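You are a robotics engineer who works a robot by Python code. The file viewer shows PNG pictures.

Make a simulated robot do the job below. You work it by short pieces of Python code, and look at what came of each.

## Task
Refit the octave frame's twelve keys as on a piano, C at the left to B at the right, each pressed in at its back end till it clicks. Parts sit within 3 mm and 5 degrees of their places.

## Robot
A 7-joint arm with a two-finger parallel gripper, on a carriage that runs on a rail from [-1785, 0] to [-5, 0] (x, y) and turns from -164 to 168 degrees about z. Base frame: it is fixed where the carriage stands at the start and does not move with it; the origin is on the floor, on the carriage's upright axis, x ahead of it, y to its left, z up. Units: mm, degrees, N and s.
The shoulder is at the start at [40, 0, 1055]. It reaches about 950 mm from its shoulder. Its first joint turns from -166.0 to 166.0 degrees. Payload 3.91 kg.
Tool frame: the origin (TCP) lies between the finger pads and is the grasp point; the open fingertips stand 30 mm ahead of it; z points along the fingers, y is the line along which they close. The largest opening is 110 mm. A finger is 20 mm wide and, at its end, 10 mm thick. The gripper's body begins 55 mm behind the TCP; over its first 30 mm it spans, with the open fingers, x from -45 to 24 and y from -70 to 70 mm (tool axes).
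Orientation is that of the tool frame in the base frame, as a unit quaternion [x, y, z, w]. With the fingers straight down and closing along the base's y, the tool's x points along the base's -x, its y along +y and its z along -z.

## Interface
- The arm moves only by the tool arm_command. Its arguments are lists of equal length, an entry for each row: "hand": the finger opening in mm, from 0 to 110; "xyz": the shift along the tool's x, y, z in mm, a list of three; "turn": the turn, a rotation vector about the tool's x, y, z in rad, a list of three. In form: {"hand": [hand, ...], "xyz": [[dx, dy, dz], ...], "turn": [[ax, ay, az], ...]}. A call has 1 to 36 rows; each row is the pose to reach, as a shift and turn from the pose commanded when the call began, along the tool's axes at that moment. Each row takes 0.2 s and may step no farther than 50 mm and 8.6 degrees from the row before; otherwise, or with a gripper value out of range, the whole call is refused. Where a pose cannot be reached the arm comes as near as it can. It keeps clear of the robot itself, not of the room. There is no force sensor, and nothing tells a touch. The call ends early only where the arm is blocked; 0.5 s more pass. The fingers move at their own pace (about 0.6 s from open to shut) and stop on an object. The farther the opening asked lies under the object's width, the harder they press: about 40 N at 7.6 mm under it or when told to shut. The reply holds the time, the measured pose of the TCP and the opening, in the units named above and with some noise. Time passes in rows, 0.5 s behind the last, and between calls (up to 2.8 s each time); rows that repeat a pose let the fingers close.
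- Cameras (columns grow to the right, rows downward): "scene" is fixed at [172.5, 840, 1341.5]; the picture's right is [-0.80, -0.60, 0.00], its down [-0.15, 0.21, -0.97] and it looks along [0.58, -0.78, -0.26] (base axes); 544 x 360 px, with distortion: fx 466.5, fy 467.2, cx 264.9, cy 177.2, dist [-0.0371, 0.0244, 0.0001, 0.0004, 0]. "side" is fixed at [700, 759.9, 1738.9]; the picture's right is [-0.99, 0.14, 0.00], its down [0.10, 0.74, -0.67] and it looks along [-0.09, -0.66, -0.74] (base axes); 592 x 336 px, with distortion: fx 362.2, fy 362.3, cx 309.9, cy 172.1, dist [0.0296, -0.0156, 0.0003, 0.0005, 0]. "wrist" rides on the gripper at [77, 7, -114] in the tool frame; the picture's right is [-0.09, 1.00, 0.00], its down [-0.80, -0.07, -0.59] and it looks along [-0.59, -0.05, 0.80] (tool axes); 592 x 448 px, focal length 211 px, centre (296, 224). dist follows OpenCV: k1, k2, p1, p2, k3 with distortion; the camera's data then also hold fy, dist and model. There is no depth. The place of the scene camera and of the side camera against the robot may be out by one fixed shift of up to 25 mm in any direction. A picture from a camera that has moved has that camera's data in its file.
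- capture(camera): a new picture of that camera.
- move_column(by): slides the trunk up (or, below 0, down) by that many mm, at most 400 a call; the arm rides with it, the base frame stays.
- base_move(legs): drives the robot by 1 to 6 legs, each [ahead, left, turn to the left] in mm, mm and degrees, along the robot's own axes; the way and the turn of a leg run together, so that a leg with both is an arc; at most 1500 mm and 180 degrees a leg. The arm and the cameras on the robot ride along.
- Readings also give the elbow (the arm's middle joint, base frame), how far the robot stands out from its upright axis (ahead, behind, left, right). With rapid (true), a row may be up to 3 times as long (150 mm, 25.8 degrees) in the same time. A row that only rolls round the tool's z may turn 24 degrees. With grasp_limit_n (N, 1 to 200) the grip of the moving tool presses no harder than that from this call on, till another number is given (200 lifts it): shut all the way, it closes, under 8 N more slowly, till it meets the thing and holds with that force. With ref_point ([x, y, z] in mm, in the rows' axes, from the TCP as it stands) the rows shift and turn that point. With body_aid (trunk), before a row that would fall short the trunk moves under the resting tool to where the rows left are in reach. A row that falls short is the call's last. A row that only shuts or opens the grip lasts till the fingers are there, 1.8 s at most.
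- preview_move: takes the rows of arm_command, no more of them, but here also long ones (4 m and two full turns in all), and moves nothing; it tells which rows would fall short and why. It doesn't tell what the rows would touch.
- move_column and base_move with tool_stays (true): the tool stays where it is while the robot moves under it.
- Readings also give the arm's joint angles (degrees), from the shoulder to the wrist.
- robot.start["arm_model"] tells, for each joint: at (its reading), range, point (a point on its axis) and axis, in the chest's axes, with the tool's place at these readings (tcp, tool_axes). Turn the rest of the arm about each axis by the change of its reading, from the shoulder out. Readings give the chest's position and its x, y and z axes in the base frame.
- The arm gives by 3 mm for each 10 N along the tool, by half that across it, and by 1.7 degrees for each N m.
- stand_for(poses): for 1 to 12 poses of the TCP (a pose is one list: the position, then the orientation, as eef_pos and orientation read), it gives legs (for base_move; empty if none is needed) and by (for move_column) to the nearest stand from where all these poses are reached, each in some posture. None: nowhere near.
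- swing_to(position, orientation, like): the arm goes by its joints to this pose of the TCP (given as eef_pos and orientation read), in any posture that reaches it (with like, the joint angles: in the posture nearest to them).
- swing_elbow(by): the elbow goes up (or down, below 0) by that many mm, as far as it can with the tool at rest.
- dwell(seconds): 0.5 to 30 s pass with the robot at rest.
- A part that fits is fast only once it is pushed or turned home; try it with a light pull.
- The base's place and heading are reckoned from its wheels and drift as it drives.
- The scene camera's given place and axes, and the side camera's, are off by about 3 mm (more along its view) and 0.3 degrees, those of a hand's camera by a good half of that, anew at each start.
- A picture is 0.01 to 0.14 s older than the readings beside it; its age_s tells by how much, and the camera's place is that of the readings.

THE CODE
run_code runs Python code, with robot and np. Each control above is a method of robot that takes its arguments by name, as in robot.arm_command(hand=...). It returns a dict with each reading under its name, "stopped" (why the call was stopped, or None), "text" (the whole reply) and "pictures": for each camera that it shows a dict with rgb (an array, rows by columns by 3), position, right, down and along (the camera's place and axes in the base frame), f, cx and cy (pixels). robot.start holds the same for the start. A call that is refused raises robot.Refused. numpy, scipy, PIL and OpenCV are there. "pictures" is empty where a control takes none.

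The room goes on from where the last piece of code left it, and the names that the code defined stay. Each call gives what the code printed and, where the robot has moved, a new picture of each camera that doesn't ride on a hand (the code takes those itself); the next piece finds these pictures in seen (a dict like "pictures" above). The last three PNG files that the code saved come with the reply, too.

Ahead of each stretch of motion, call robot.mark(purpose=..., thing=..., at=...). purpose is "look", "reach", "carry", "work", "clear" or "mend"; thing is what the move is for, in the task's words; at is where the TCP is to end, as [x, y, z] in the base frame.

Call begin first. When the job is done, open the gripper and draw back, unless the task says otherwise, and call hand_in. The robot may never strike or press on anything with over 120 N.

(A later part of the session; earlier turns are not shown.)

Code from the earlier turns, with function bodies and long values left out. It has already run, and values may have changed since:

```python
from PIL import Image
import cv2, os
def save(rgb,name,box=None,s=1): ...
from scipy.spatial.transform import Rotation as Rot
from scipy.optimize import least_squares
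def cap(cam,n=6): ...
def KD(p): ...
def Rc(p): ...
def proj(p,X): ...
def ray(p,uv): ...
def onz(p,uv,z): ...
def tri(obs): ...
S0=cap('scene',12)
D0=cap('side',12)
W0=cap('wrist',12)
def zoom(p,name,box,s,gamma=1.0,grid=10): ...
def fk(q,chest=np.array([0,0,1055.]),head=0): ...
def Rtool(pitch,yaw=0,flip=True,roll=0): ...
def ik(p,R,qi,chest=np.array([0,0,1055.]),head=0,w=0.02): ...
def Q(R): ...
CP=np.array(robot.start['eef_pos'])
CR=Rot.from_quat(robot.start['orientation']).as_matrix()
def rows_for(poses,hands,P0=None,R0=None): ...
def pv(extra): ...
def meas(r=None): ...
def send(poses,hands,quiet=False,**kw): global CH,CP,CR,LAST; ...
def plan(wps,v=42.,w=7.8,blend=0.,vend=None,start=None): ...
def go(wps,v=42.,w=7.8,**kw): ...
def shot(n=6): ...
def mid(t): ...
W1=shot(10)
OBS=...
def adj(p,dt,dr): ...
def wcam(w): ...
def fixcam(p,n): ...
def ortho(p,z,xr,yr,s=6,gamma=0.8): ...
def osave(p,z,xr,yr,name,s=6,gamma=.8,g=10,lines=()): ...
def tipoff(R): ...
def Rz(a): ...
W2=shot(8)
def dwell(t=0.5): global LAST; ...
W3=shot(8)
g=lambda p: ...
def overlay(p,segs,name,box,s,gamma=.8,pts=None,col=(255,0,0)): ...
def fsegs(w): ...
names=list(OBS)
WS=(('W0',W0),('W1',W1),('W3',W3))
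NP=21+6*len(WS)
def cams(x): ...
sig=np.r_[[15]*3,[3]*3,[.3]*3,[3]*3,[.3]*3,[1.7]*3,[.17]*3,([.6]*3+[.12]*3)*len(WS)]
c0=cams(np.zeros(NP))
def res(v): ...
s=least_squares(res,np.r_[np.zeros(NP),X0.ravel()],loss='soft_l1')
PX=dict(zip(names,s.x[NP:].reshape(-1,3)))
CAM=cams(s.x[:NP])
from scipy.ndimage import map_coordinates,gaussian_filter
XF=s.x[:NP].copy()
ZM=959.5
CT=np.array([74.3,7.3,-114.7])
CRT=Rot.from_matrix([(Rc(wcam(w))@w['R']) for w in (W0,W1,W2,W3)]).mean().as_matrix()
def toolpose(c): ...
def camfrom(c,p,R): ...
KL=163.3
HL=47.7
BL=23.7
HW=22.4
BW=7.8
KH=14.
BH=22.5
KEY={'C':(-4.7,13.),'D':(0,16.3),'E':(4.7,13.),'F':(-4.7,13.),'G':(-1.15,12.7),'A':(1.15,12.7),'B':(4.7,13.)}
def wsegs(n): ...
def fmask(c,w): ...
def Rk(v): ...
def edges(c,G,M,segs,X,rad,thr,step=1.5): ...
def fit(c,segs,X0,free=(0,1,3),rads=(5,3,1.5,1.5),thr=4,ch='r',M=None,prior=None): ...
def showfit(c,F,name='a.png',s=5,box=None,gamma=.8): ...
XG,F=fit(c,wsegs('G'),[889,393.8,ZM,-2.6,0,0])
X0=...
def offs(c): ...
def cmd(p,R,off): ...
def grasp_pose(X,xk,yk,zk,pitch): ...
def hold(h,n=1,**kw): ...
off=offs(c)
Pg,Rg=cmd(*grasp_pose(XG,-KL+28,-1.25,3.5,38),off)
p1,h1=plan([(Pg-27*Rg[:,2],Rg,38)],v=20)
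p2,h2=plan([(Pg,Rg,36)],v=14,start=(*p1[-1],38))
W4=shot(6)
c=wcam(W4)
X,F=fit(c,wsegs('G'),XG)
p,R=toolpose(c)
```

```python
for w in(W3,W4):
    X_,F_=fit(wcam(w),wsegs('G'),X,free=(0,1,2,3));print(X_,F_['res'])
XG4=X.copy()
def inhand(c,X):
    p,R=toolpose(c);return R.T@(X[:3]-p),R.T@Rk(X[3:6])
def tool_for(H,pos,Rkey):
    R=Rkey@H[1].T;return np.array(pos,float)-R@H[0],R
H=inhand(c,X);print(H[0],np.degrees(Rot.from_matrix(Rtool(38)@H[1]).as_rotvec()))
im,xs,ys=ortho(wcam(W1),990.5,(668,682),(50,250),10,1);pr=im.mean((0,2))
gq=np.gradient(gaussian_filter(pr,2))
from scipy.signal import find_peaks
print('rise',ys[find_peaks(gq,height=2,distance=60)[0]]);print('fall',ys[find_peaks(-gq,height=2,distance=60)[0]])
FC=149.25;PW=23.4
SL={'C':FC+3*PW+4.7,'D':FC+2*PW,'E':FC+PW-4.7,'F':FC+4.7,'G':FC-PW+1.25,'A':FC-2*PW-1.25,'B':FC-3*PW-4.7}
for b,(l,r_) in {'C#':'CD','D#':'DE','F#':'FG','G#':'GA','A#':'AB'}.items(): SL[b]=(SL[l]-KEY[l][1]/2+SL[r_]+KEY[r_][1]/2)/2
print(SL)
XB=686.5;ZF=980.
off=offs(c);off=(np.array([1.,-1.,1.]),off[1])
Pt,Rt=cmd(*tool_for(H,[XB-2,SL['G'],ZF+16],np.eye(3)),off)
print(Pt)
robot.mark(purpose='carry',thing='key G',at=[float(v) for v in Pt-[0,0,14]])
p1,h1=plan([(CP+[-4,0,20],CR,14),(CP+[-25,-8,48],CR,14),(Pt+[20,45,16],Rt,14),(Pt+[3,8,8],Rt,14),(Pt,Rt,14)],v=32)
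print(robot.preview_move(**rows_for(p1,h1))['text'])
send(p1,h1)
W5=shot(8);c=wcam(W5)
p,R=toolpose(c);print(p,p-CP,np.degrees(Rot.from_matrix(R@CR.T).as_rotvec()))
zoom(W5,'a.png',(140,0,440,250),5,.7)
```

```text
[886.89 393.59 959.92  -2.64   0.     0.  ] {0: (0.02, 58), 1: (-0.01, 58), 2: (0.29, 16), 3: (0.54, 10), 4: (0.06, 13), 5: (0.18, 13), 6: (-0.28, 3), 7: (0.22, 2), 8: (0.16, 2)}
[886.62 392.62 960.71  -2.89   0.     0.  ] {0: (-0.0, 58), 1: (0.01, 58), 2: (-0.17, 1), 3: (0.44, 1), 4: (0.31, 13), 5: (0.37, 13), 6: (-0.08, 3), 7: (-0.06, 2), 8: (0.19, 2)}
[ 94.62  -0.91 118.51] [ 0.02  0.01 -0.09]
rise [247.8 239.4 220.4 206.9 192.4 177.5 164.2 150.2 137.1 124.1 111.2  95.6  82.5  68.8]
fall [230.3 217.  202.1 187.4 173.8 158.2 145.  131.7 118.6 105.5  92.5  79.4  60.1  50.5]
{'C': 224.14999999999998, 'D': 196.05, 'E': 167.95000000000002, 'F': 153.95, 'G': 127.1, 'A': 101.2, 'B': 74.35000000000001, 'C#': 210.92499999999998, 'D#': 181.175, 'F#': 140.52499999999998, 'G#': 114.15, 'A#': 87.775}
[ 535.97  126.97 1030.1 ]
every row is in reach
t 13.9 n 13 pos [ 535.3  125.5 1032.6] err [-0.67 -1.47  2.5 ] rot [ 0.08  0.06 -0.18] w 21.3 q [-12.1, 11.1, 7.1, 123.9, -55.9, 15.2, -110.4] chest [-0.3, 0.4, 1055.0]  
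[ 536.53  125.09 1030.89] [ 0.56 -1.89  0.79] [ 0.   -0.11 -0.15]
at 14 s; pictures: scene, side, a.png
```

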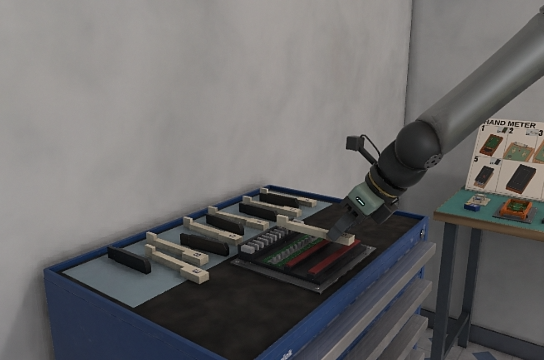

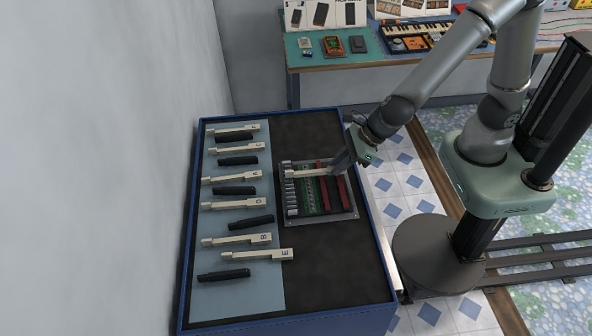

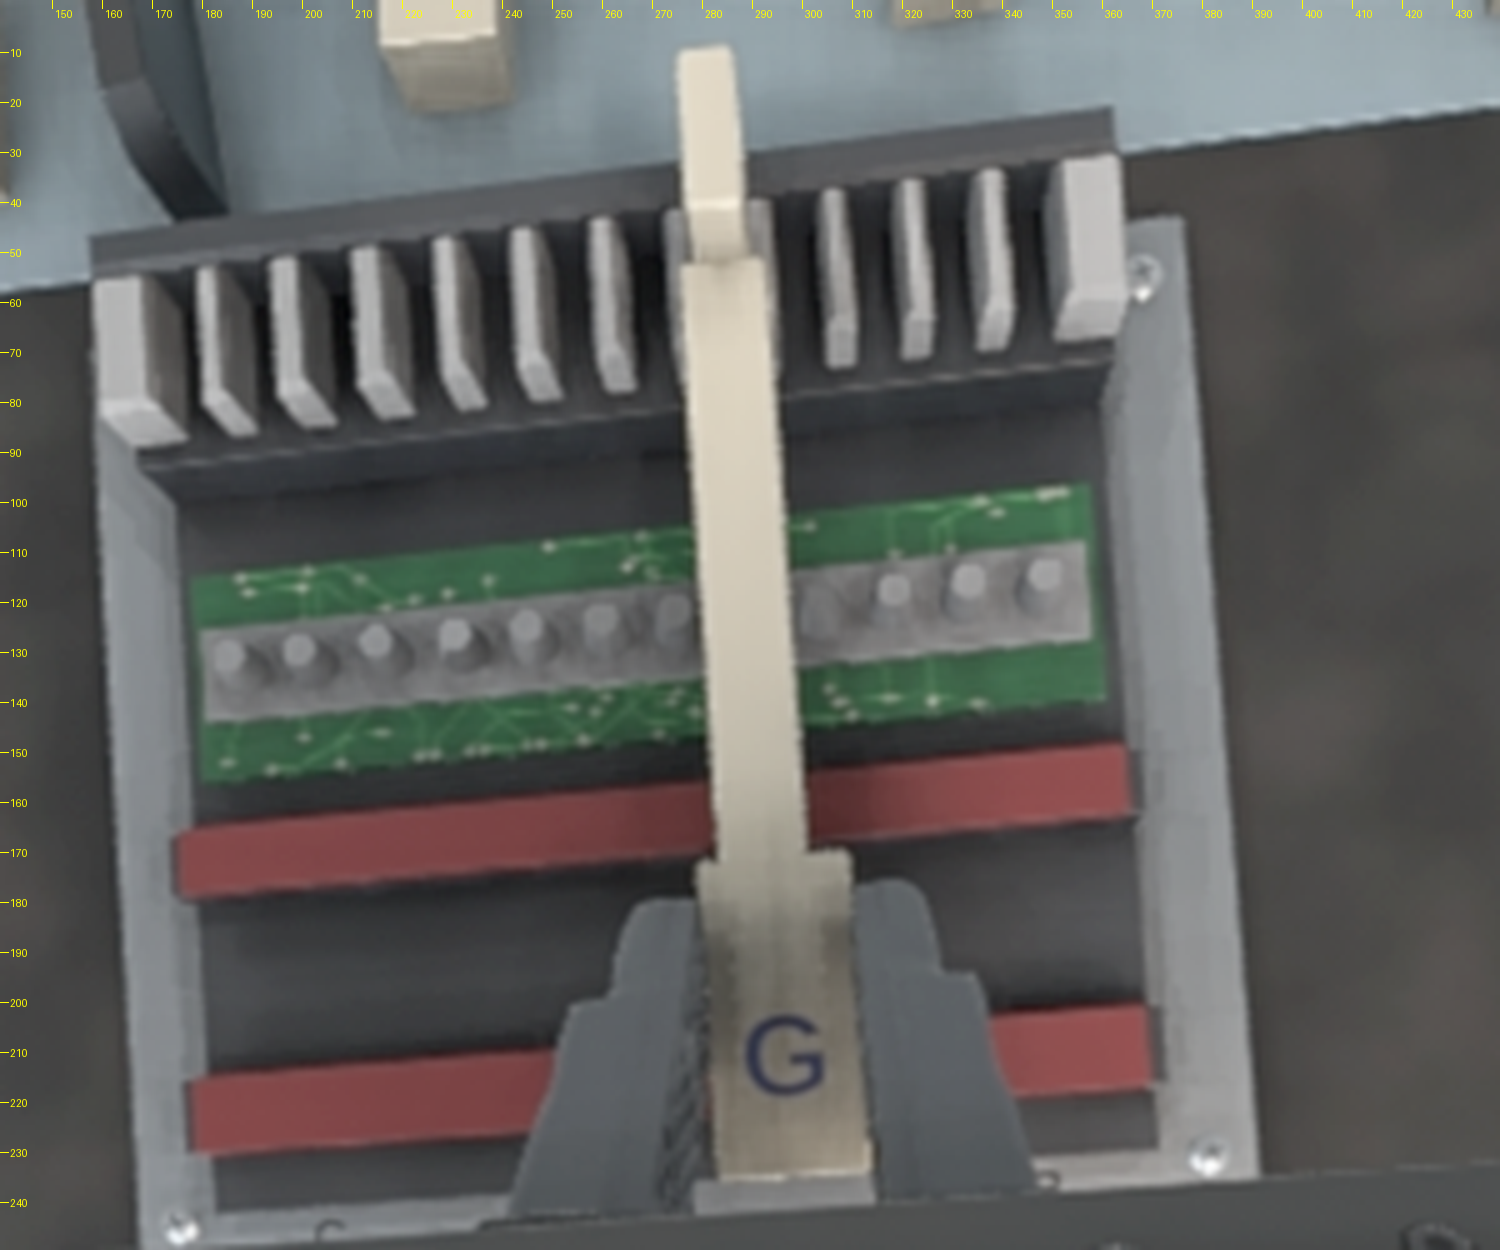

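```python
osave(c,990.5,(645,705),(50,250),'a.png',8,.6)
osave(c,980,(510,700),(45,255),'b.png',6,.7)
for w,xr in((W5,(666,682)),(W1,(666,682))):
    im,xs,ys=ortho(wcam(w),990.5,xr,(50,250),10,1);pr=im.mean((0,2))
    gq=np.gradient(gaussian_filter(pr,2))
    print('rise',ys[find_peaks(gq,height=2,distance=60)[0]]);print('fall',ys[find_peaks(-gq,height=2,distance=60)[0]])
p,R=toolpose(c)
Xp=np.r_[p+R@H[0],Rot.from_matrix(R@H[1]).as_euler('ZYX',degrees=True)]
X,F=fit(c,wsegs('G'),Xp,rads=(2,1.5,1.5));print(Xp,X,F['res'])
```

```text
rise [238.6 219.6 206.2 191.5 176.9 163.3 149.4 136.4 108.6  95.4  82.1  68.6]
fall [229.9 216.5 201.7 187.  173.5 159.5 146.1 118.1 105.1  92.1  78.8  59.4]
rise [247.8 239.4 220.5 207.  192.4 177.6 164.2 150.1 137.1 124.1 111.3  95.6  82.5  68.8]
fall [230.3 217.  202.  187.4 173.8 158.1 145.1 131.8 118.7 105.5  92.5  78.8  60.   50.5]
[683.97 125.93 995.42  -0.13   0.15   0.09] [684.09 125.93 995.42  -0.13   0.15   0.09] {0: (0.26, 58), 1: (0.21, 55), 2: (0.12, 1), 3: (0.69, 1), 4: (0.43, 13), 5: (0.64, 13), 6: (0.56, 3), 7: (-0.28, 2), 8: (-0.36, 2)}
at 14 s; pictures: a.png, b.png
```

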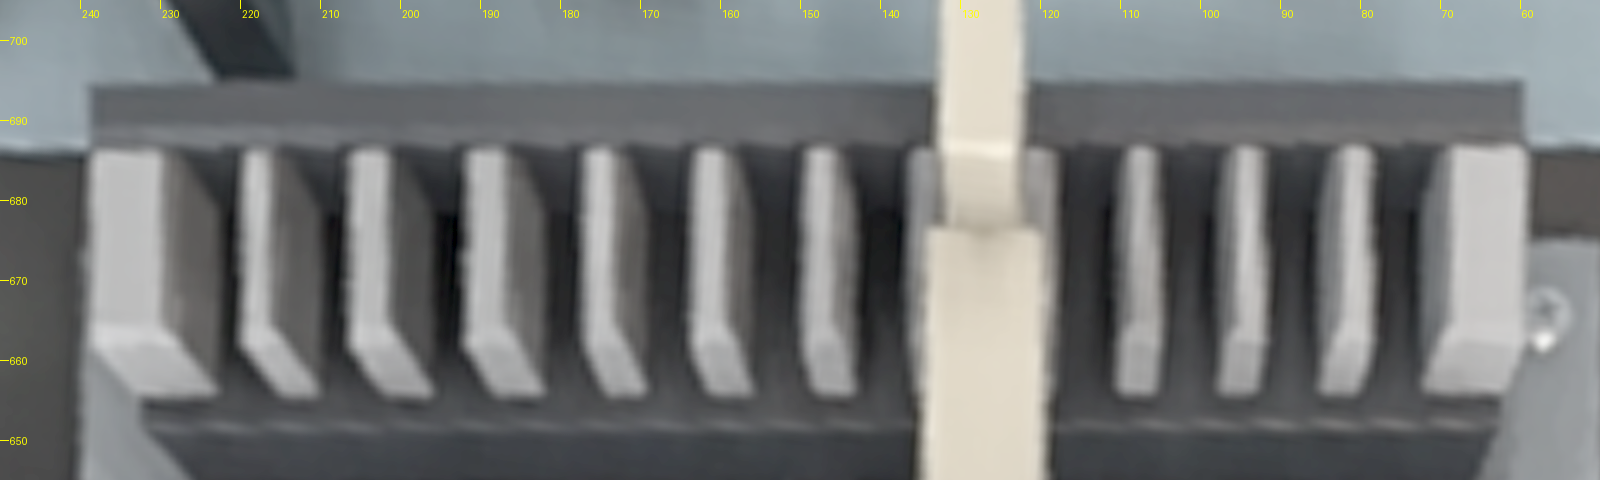

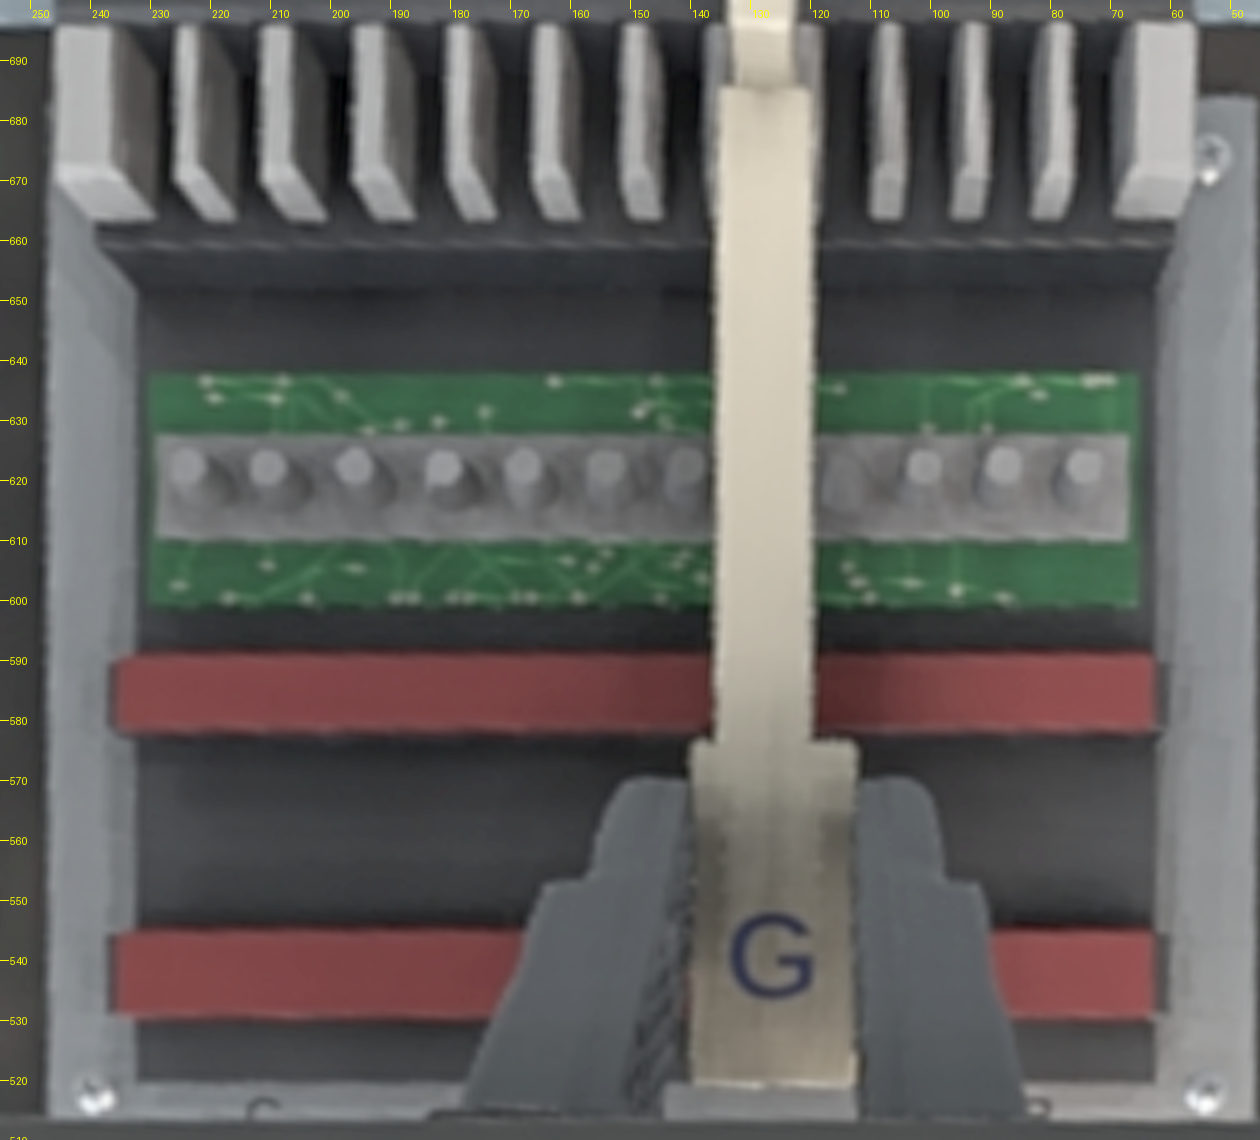

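```python
FC=149.25;PW=23.55;XB=686.6;ZF=980.;ZT=990.5
SL={'C':FC+3*PW+4.75,'D':FC+2*PW,'E':FC+PW-4.75,'F':FC+4.75,'G':FC-PW+1.25,'A':FC-2*PW-1.25,'B':FC-3*PW-4.75}
for b,(l,r_) in {'C#':'CD','D#':'DE','F#':'FG','G#':'GA','A#':'AB'}.items(): SL[b]=(SL[l]-KEY[l][1]/2+SL[r_]+KEY[r_][1]/2)/2
ORD=['C','C#','D','D#','E','F','F#','G','G#','A','A#','B']
O=np.array([XB,FC,ZF])
def frsegs(X=None):
    S=[]
    def add(a,b,n,pol): S.append((np.array(a,float)-O,np.array(b,float)-O,np.array(n,float),pol))
    add((685,238.7,ZT),(664.5,238.7,ZT),(0,1,0),-1);add((685,59.6,ZT),(664.5,59.6,ZT),(0,-1,0),-1)   #0,1
    add((685,229.9,ZT),(664.5,229.9,ZT),(0,-1,0),-1);add((685,68.6,ZT),(664.5,68.6,ZT),(0,1,0),-1)   #2,3
    add((XB,237,ZT),(XB,231.5,ZT),(1,0,0),-1);add((XB,67,ZT),(XB,61,ZT),(1,0,0),-1)                  #4,5
    add((694.6,236,ZT),(694.6,62,ZT),(1,0,0),0)                                                     #6
    for x,sg in((591.3,1),(578,-1),(545,1),(530.6,-1)): add((x,234,ZF),(x,65,ZF),(sg,0,0),-1)        #7-10
    add((695,259.5,962.6),(510,259.5,962.6),(0,1,0),-1);add((695,38.7,962.6),(510,38.7,962.6),(0,-1,0),-1) #11,12
    for k in ORD:
        if k!='C':add((684,SL[k]+4.95,ZT),(666,SL[k]+4.95,ZT),(0,-1,0),-1)
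        if k!='B':add((684,SL[k]-4.95,ZT),(666,SL[k]-4.95,ZT),(0,1,0),-1)
    return S
def keymask(c,X,n,M,grow=5):
    R=Rk(X[3:6]);m=np.zeros_like(M)
    if n in KEY:
        ho,tw=KEY[n];B=[((-KL,-KL+HL),(ho-HW/2,ho+HW/2),(0,KH)),((-KL+HL,-BL),(-tw/2,tw/2),(0,KH)),((-BL,0),(-BW/2,BW/2),(0,BH))]
    else: B=[((-115,-BL),(-5.5,5.5),(0,25)),((-BL,0),(-BW/2,BW/2),(0,BH))]
    for bx in B:
        C=np.array([[x,y,z] for x in bx[0] for y in bx[1] for z in bx[2]])@R.T+X[:3]
        cv2.fillConvexPoly(m,cv2.convexHull(proj(c,C).round().astype(np.int32)),1)
    return M|cv2.dilate(m,np.ones((grow,grow),np.uint8))
PLACED={}
def fitframe(c,held=None,X0=None,free=(0,1,2,3)):
    M=fmask(c,c['w'])
    if held:M=keymask(c,held[1],held[0],M)
    for k,X in PLACED.items():M=keymask(c,X,k,M)
    return fit(c,frsegs(),np.r_[O,0,0,0] if X0 is None else X0,free=free,rads=(3.5,2.5,1.5,1.2),M=M,thr=3)
Xk,Fk=fit(c,wsegs('G'),Xp,free=(0,1,2,3),rads=(2,1.5,1.5));print(Xk,Fk['res'])
Xf,Ff=fitframe(c,('G',Xk));print(Xf,Ff['res'])
X1,F1=fitframe(wcam(W1));print(X1,F1['res'])
def rel(Xk,Xf):
    R=Rk(Xf[3:6]);return np.r_[R.T@(Xk[:3]-Xf[:3])+O,Rot.from_matrix(R.T@Rk(Xk[3:6])).as_euler('ZYX',degrees=True)]
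print('rel',rel(Xk,Xf),SL['G'])
def move_key(Xr,target,yaw=0.,pitch=None):
    """commanded pose that takes the key from Xr (frame coords) to target"""
    e=Xr[3:6].copy();e[0]=yaw
    if pitch is not None:e[1]=pitch
    dR=Rk(e)@Rk(Xr[3:6]).T
    tc=CP+TOFF
    return np.array(target)+dR@(tc-Xr[:3])-TOFF,dR@CR
TOFF=np.zeros(3)
Xr=rel(Xk,Xf)
Pa,Ra=move_key(Xr,[XB-1.5,SL['G'],ZT+2]);Pb,Rb=move_key(Xr,[XB-1.2,SL['G'],ZF+4.5])
print(Pa-CP,Pb-CP)
send([(Pa,Ra),((Pa+Pb)/2,Rb),(Pb,Rb)],[14]*3)
W6=shot(8);c=wcam(W6)
def look_held(c,n,H,segs=None,free=(0,1,2,3)):
    p,R=toolpose(c);Xp=np.r_[p+R@H[0],Rot.from_matrix(R@H[1]).as_euler('ZYX',degrees=True)]
    Xk,Fk=fit(c,segs or wsegs(n),Xp,free=free,rads=(2.5,1.5,1.5));Xf,Ff=fitframe(c,(n,Xk))
    print('moved in hand',Xk-Xp,'frame',Xf-np.r_[O,0,0,0],'cam off',p-CP);print(' key res',Fk['res'])
    Xr=rel(Xk,Xf);print(' rel',Xr)
    return Xr,Xk,Xf,Fk,Ff
H=inhand(wcam(W5),Xk)
Xr,Xk,Xf,Fk,Ff=look_held(c,'G',H)
overlay(c,Ff['segs']+Fk['segs'],'a.png',(140,0,440,250),5,.7)
```

```text
[683.12 125.8  997.15  -0.15   0.15   0.09] {0: (0.17, 58), 1: (0.12, 56), 2: (0.03, 1), 3: (0.62, 1), 4: (0.37, 13), 5: (0.53, 13), 6: (-0.64, 3), 7: (0.38, 2), 8: (0.3, 2)}
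[686.64 149.35 979.91   0.03   0.     0.  ] {0: (-0.04, 13), 1: (0.26, 13), 2: (0.05, 13), 3: (-0.14, 13), 4: (-0.47, 3), 5: (0.03, 4), 6: (0.37, 104), 7: (-0.39, 99), 8: (-0.21, 95), 9: (-0.13, 51), 10: (0.18, 45), 11: (-0.39, 113), 12: (-0.29, 117), 13: (-0.17, 12), 14: (-0.09, 12), 15: (-0.25, 12), 16: (-0.33, 12), 17: (0.06, 12), 18: (-0.73, 12), 19: (0.46, 12), 20: (-0.4, 12), 21: (0.2, 12), 22: (-0.51, 12), 23: (0.34, 12), 24: (-0.61, 12), 25: (0.83, 4), 28: (1.03, 4), 29: (-0.35, 11), 30: (1.01, 10), 31: (-0.74, 12), 32: (0.2, 12), 33: (-0.5, 12), 34: (0.16, 12)}
[686.1  149.74 980.28   0.08   0.     0.  ] {0: (0.18, 12), 1: (0.1, 13), 2: (0.24, 13), 3: (-0.11, 13), 4: (-0.7, 3), 5: (-0.43, 4), 6: (0.11, 116), 7: (-0.47, 42), 8: (-0.06, 42), 11: (-0.15, 88), 12: (-0.21, 95), 13: (0.15, 12), 14: (0.04, 12), 15: (0.06, 12), 16: (-0.04, 12), 17: (0.43, 12), 18: (-0.41, 8), 19: (0.49, 12), 20: (-0.02, 12), 21: (0.44, 12), 22: (0.4, 8), 23: (0.5, 12), 24: (0.66, 12), 25: (0.88, 12), 26: (0.51, 12), 27: (1.12, 2), 28: (0.5, 12), 29: (-0.31, 3), 30: (0.74, 12), 31: (-0.55, 12), 32: (0.32, 12), 33: (-0.31, 12), 34: (0.16, 12)}
rel [683.07 125.7  997.24  -0.18   0.15   0.09] 126.95
[ 2.03  0.78 -4.74] [  2.33   0.78 -12.74]
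t 15.0 n 3 pos [ 537.9  127.3 1018.6] err [-0.4  -0.45  1.24] rot [ 0.12 -0.05 -0.47] w 21.3 q [-14.7, 12.7, 4.5, 124.2, -61.5, 14.0, -104.3] chest [-0.3, 0.4, 1055.0]  
moved in hand [0.05 0.16 0.02 0.09 0.   0.  ] frame [-0.67  0.    0.23  0.01  0.    0.  ] cam off [ 0.02 -0.96  1.22]
 key res {0: (0.18, 56), 1: (0.15, 58), 2: (0.07, 1), 3: (0.61, 1), 4: (0.17, 13), 5: (0.47, 13), 6: (-0.72, 3), 7: (0.39, 2), 8: (0.33, 2)}
 rel [685.59 127.48 984.49  -0.15   0.2    0.13]
at 15 s; pictures: scene, side, a.png
```

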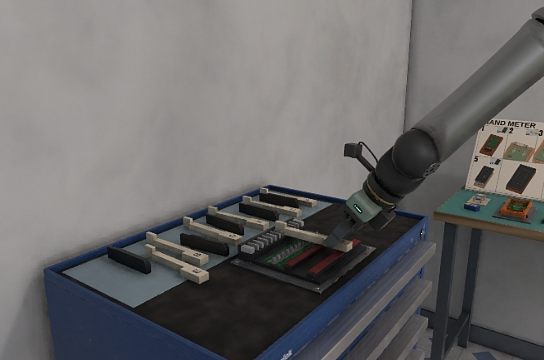

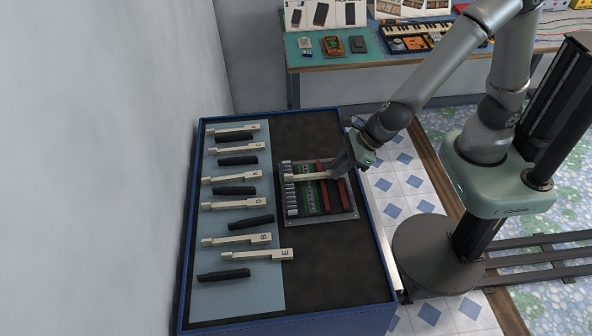

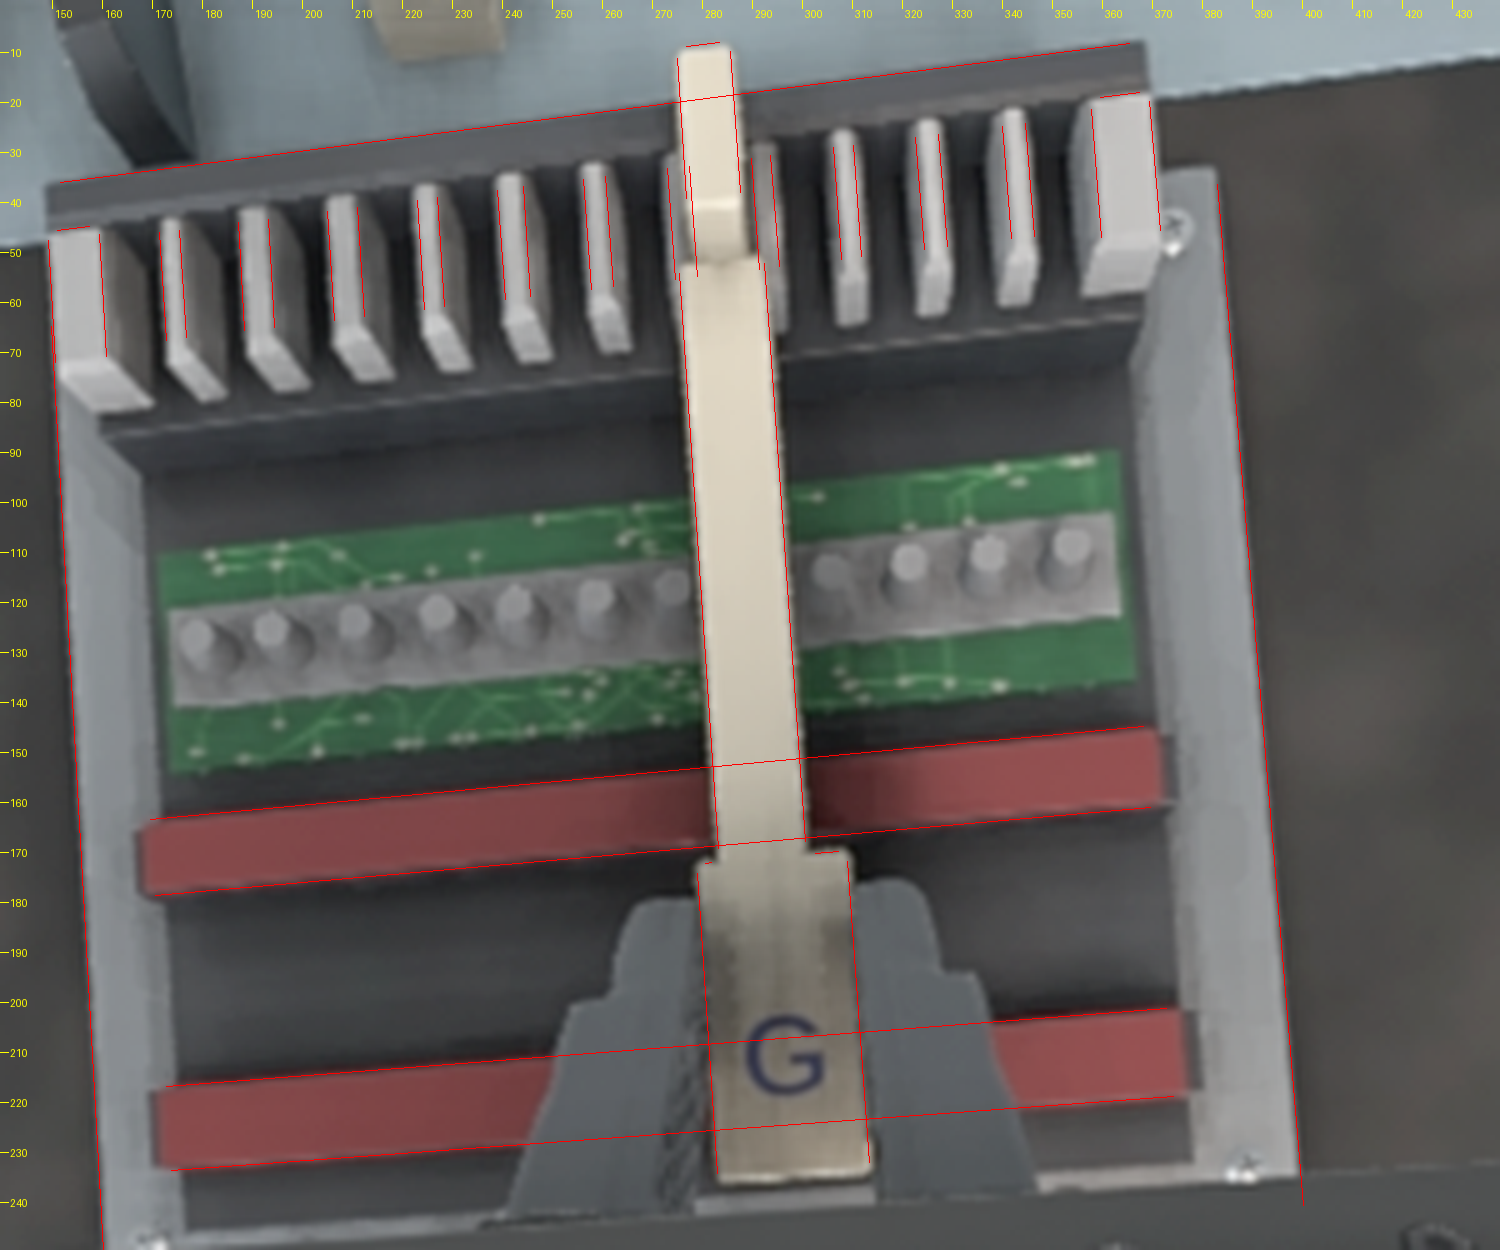

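```python
Pb,Rb=move_key(Xr,[XB-.9,127.3,ZF+.7],yaw=-.05)
print(Pb-CP)
send([((CP+Pb)/2,Rb),(Pb,Rb)],[14,14])
W7=shot(6);c=wcam(W7);Xr,Xk,Xf,Fk,Ff=look_held(c,'G',H)
def frameoff(c,Xf):
    """true tool pose in frame coords minus commanded"""
    p,R=toolpose(c);Rf_=Rk(Xf[3:6]);return Rf_.T@(p-Xf[:3])+O-CP,Rf_.T@R@CR.T
FO=frameoff(c,Xf);print('frame off',FO[0])
def press_pose(k,z,pitch=20,x=None):
    R=Rtool(pitch);tip=np.array([XB-13 if x is None else x,SL[k],z]);return tip-tipoff(R),R
Pp,Rp=press_pose('G',ZF+BH+12);Pp=Pp-FO[0]
robot.mark(purpose='work',thing='back end of key G',at=[float(v) for v in Pp-[0,0,12]])
p1,h1=plan([(CP+[0,0,22],CR,32),(CP+[35,0,31],Rtool(33),24),(Pp+[-8,0,4],Rp,3),(Pp,Rp,0)],v=30,start=(CP,CR,32))
send([(CP,CR)]+p1,[32]+h1)
W8=shot(8);c=wcam(W8)
def look_placed(c,n,z=ZF,segs=None,free=(0,1,2,3)):
    X0=np.array([XB-.5,SL[n],z,0,0,0]);Xf,Ff=fitframe(c,(n,X0))
    Xk,Fk=fit(c,segs or wsegs(n),X0+Xf-np.r_[O,0,0,0],free=free,rads=(4,2,1.5,1.5))
    Xr=rel(Xk,Xf);print('rel',Xr,'frame',Xf-np.r_[O,0,0,0],'off',frameoff(c,Xf)[0]);print(' res',Fk['res'])
    return Xr,Xk,Xf,Fk,Ff
zoom(W8,'a.png',(130,60,460,260),5,.7)
S8=cap('scene',8);zoom(S8,'b.png',(220,185,385,305),9,.6)
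```

```text
[ 0.11 -0.44 -3.79]
t 15.5 n 2 pos [ 538.2  125.9 1016.7] err [-0.21 -1.41  3.13] rot [ 0.04 -0.31  0.01] w 21.3 q [-15.4, 12.9, 3.6, 124.5, -63.5, 13.3, -102.7] chest [-0.4, 0.4, 1055.0]  
moved in hand [ 0.09  0.13 -0.05  0.07  0.    0.  ] frame [-0.06  0.89  0.72  0.11  0.    0.  ] cam off [ 0.8  -0.98  3.27]
 key res {0: (0.18, 56), 1: (0.16, 58), 2: (0.07, 1), 3: (0.68, 1), 4: (0.22, 13), 5: (0.45, 13), 6: (-0.63, 3), 7: (0.36, 2), 8: (0.33, 2)}
 rel [686.06 127.49 983.01   0.25  -0.12   0.2 ]
frame off [ 0.82 -1.58  2.55]
t 18.1 n 8 pos [ 671.8  128.5 1044.3] err [-0.12 -0.03  0.74] rot [ 0.   -0.04  0.  ] w 0.0 q [3.6, 34.2, 24.6, 83.0, -25.4, 47.9, -150.7] chest [-0.1, 0.4, 1055.0]
at 18 s; pictures: scene, side, a.png, b.png
```

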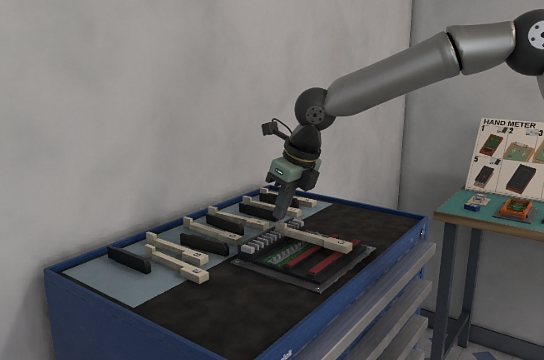

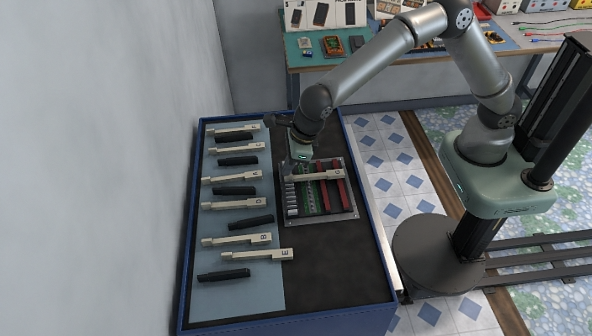

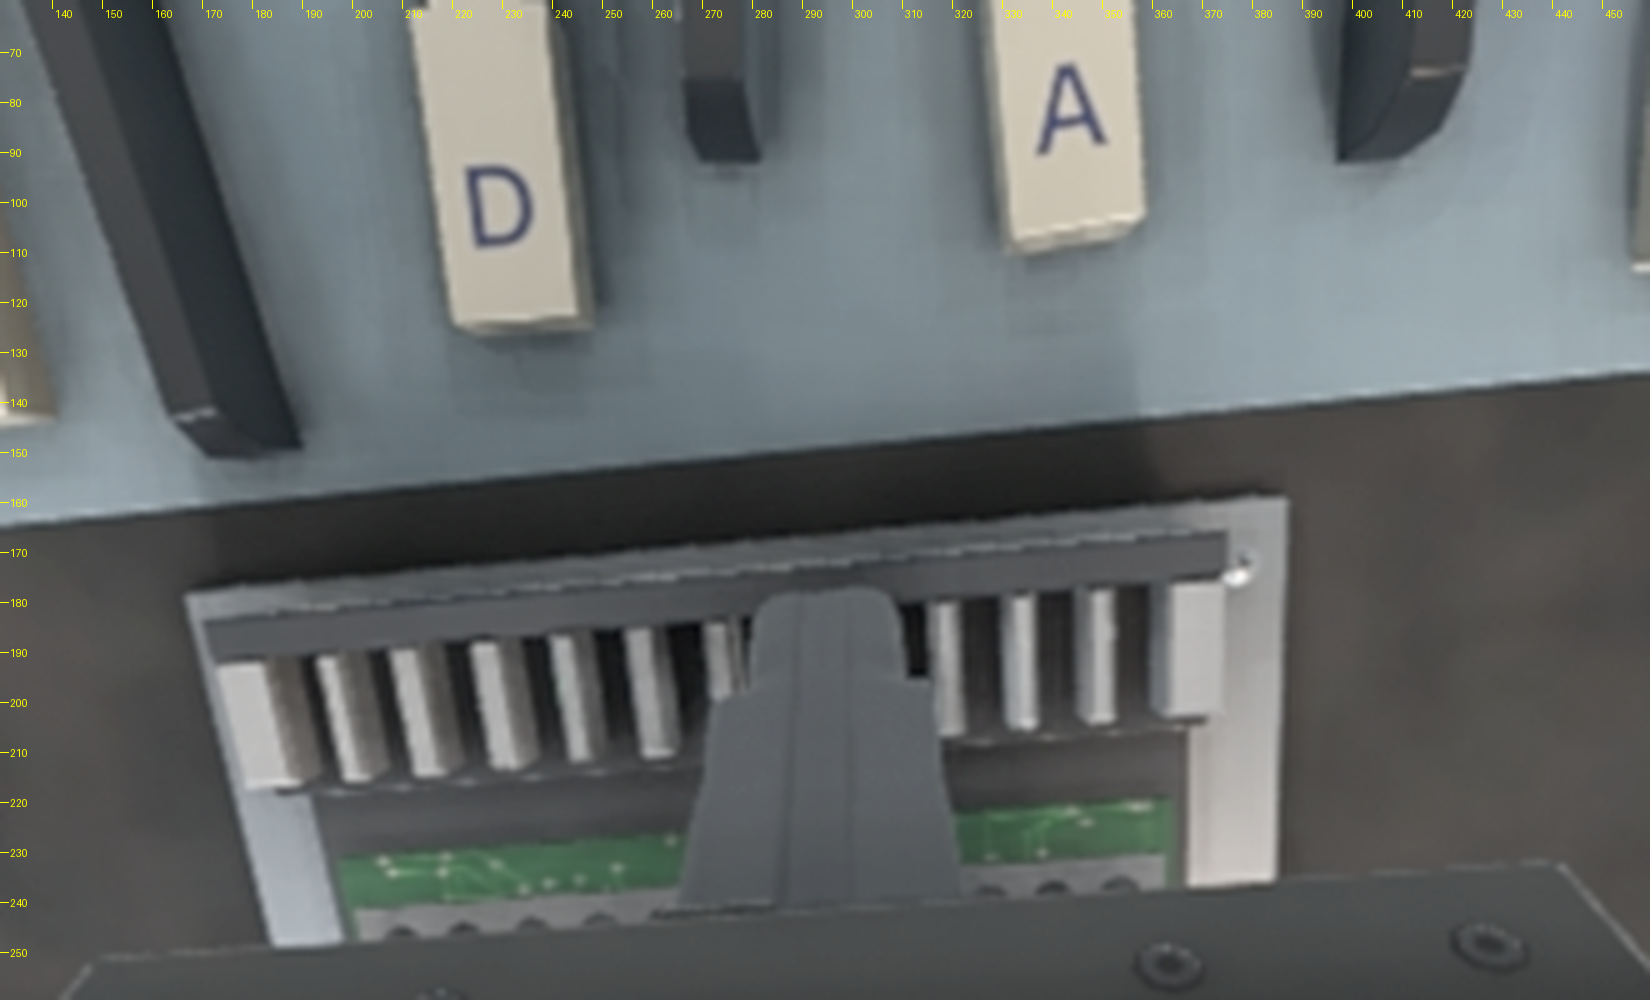

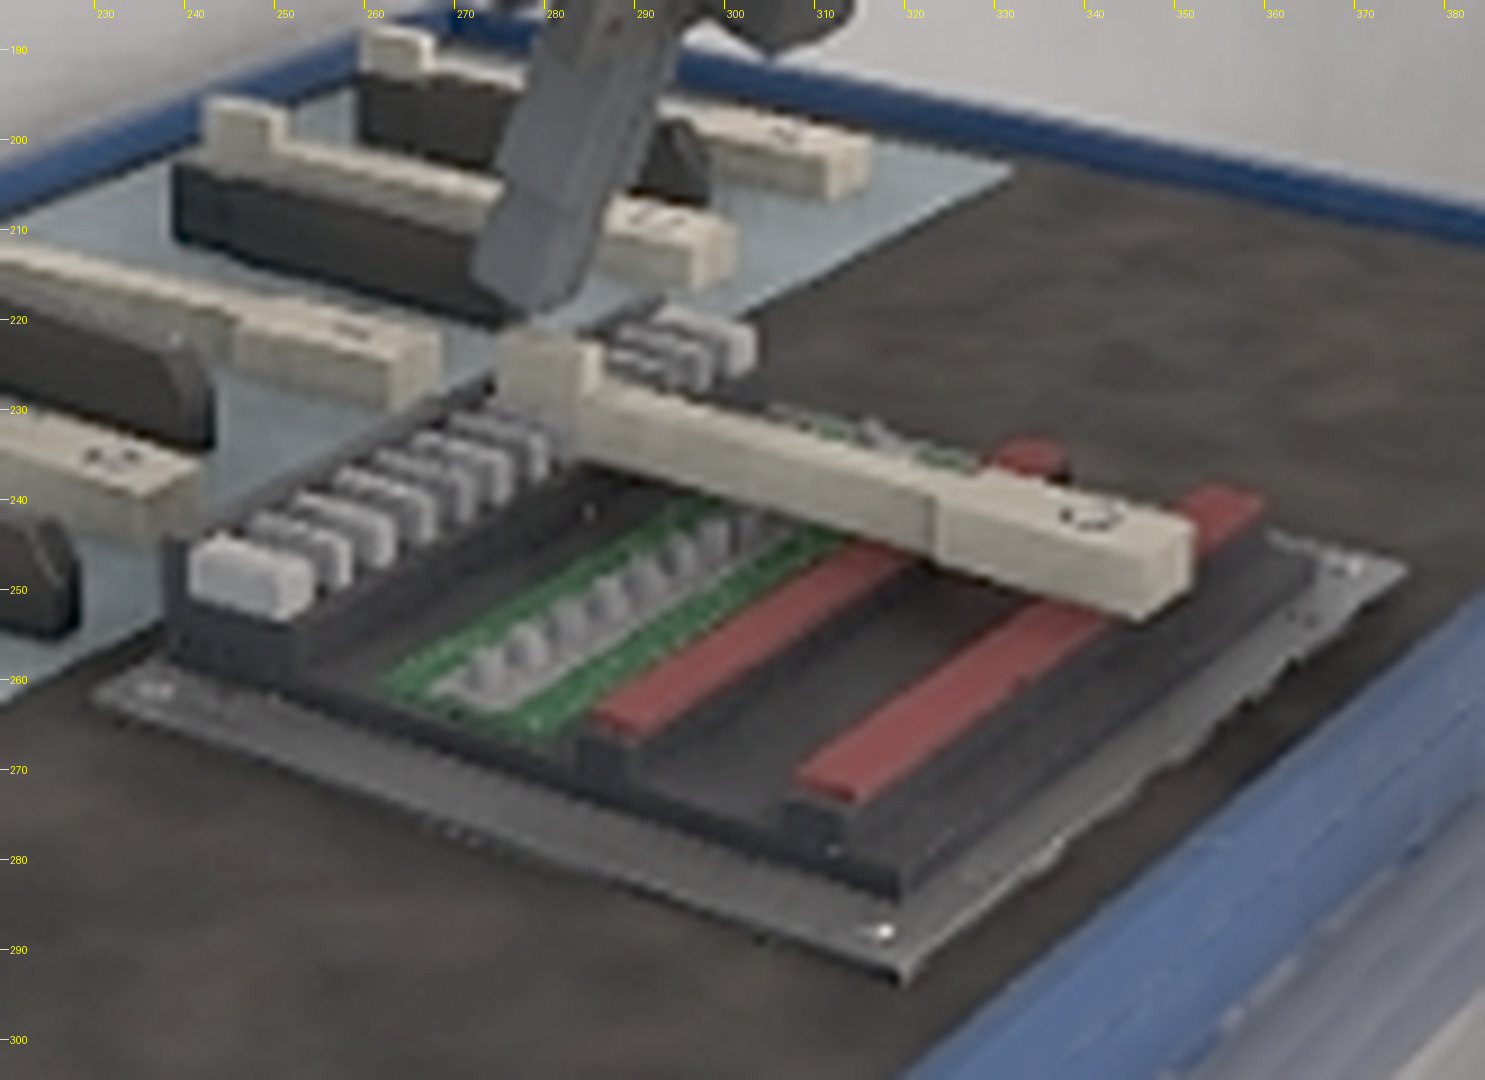

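```python
PLACED['G']=np.array([XB-.5,SL['G'],ZF,0,0,0])
Xf,Ff=fitframe(c);FO=frameoff(c,Xf);print(Xf-np.r_[O,0,0,0],FO[0],'tip',CP+FO[0]+tipoff(CR))
def tipnow(n=4):
    w=shot(n);c=wcam(w);Xf,Ff=fitframe(c);fo=frameoff(c,Xf);t=CP+fo[0]+fo[1]@tipoff(CR)
    print('tip',t,'off',fo[0],'rot',np.degrees(Rot.from_matrix(fo[1]).as_rotvec()));return t,fo,w
Pd,_=press_pose('G',ZF+BH-4.5);Pd=Pd-FO[0]
P0=CP.copy()
send([(P0+(Pd-P0)*t,CR) for t in(.4,.7,.88,1)],[0]*4)
t,fo,W9=tipnow()
S9=cap('scene',8)
def strip(ps,box,s,name,gamma=.6):
    ims=[]
    for p in ps:
        zoom(p,name,box,s,gamma);ims.append(np.array(Image.open(name)))
    Image.fromarray(np.hstack(ims)).save(name)
strip([S8,S9],(265,205,315,250),16,'a.png')
```

```text
[-0.81 -0.67 -0.48  0.02  0.    0.  ] [ 1.45 -1.42  0.28] tip [ 674.23  127.11 1012.23]
t 19.1 n 4 pos [ 671.4  129.  1036.7] err [0.12 0.63 7.37] rot [ 0.02 -0.51 -0.11] w 0.0 q [3.4, 34.5, 24.3, 84.0, -26.0, 46.4, -150.1] chest [-0.9, -0.4, 1055.7]  
tip [ 673.67  127.17 1004.74] off [ 1.27 -1.25  7.01] rot [ 0.11 -0.46 -0.06]
at 19 s; pictures: scene, side, a.png
```

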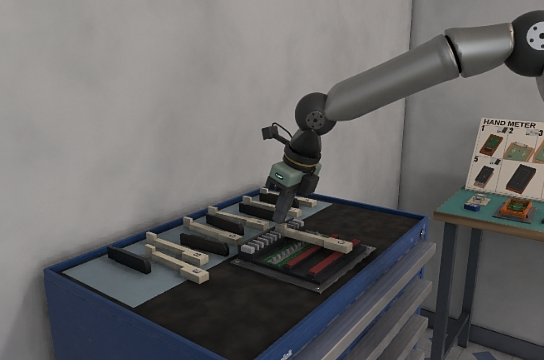

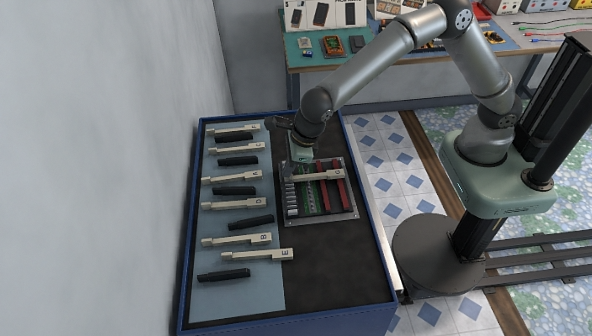

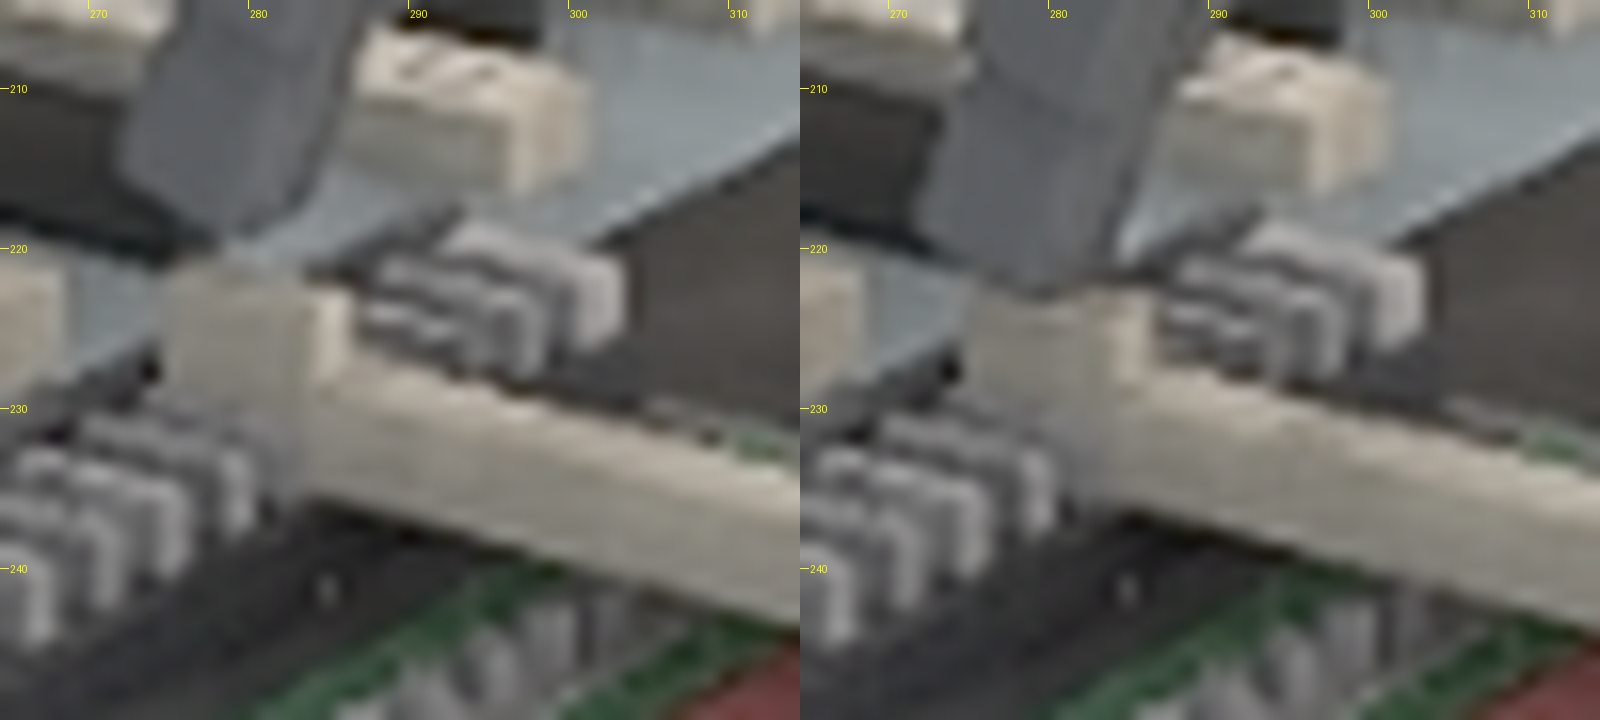

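```python
cs=fixcam(S8,'S')
def ony(p,uv,y):
    d=ray(p,uv);t=(y-p['position'][1])/d[:,1];return p['position']+d*t[:,None]
def keywire(n,X):
    R=Rk(X[3:6]);S=[]
    if n in KEY:
        ho,tw=KEY[n];B=[((-KL,-KL+HL),(ho-HW/2,ho+HW/2),(0,KH)),((-KL+HL,-BL),(-tw/2,tw/2),(0,KH)),((-BL,0),(-BW/2,BW/2),(0,BH))]
    else: B=[((-113,-BL),(-5,5),(0,24.5)),((-BL,0),(-BW/2,BW/2),(0,BH))]
    for (x0,x1),(y0,y1),(z0,z1) in B:
        for a,b in[((x0,y1,z0),(x1,y1,z0)),((x0,y1,z1),(x1,y1,z1)),((x0,y0,z1),(x1,y0,z1)),((x0,y0,z1),(x0,y1,z1)),((x1,y0,z1),(x1,y1,z1)),((x0,y1,z0),(x0,y1,z1)),((x1,y1,z0),(x1,y1,z1)),((x0,y0,z0),(x0,y1,z0)),((x0,y0,z0),(x0,y0,z1))]:
            S.append((R@a+X[:3],R@b+X[:3]))
    return S
Xs=np.array([686,127.3,980,0,0,0])
fs=[(a+O,b+O) for a,b,_,_ in frsegs()[:13]]
overlay(cs,keywire('G',Xs)+fs,'a.png',(232,205,372,285),12,.6)
print(ony(cs,[(346.3,246.4),(323.3,240.3),(346,253.3),(323.5,246.8)],137.2),ony(cs,[(284.5,229.4),(284.5,235.7)],133.7),ony(cs,[(284,223)],131.1))
D9=cap('side',8);cd=fixcam(D9,'D')
overlay(cd,keywire('G',Xs)+fs,'b.png',(275,150,365,220),14,.6)
```

```text
[[523.13 137.2  994.42]
 [570.71 137.2  994.64]
 [523.07 137.2  980.93]
 [569.83 137.2  981.79]] [[660.57 133.7  994.65]
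 [660.43 133.7  981.32]] [[ 663.66  131.1  1006.65]]
at 19 s; pictures: a.png, b.png
```

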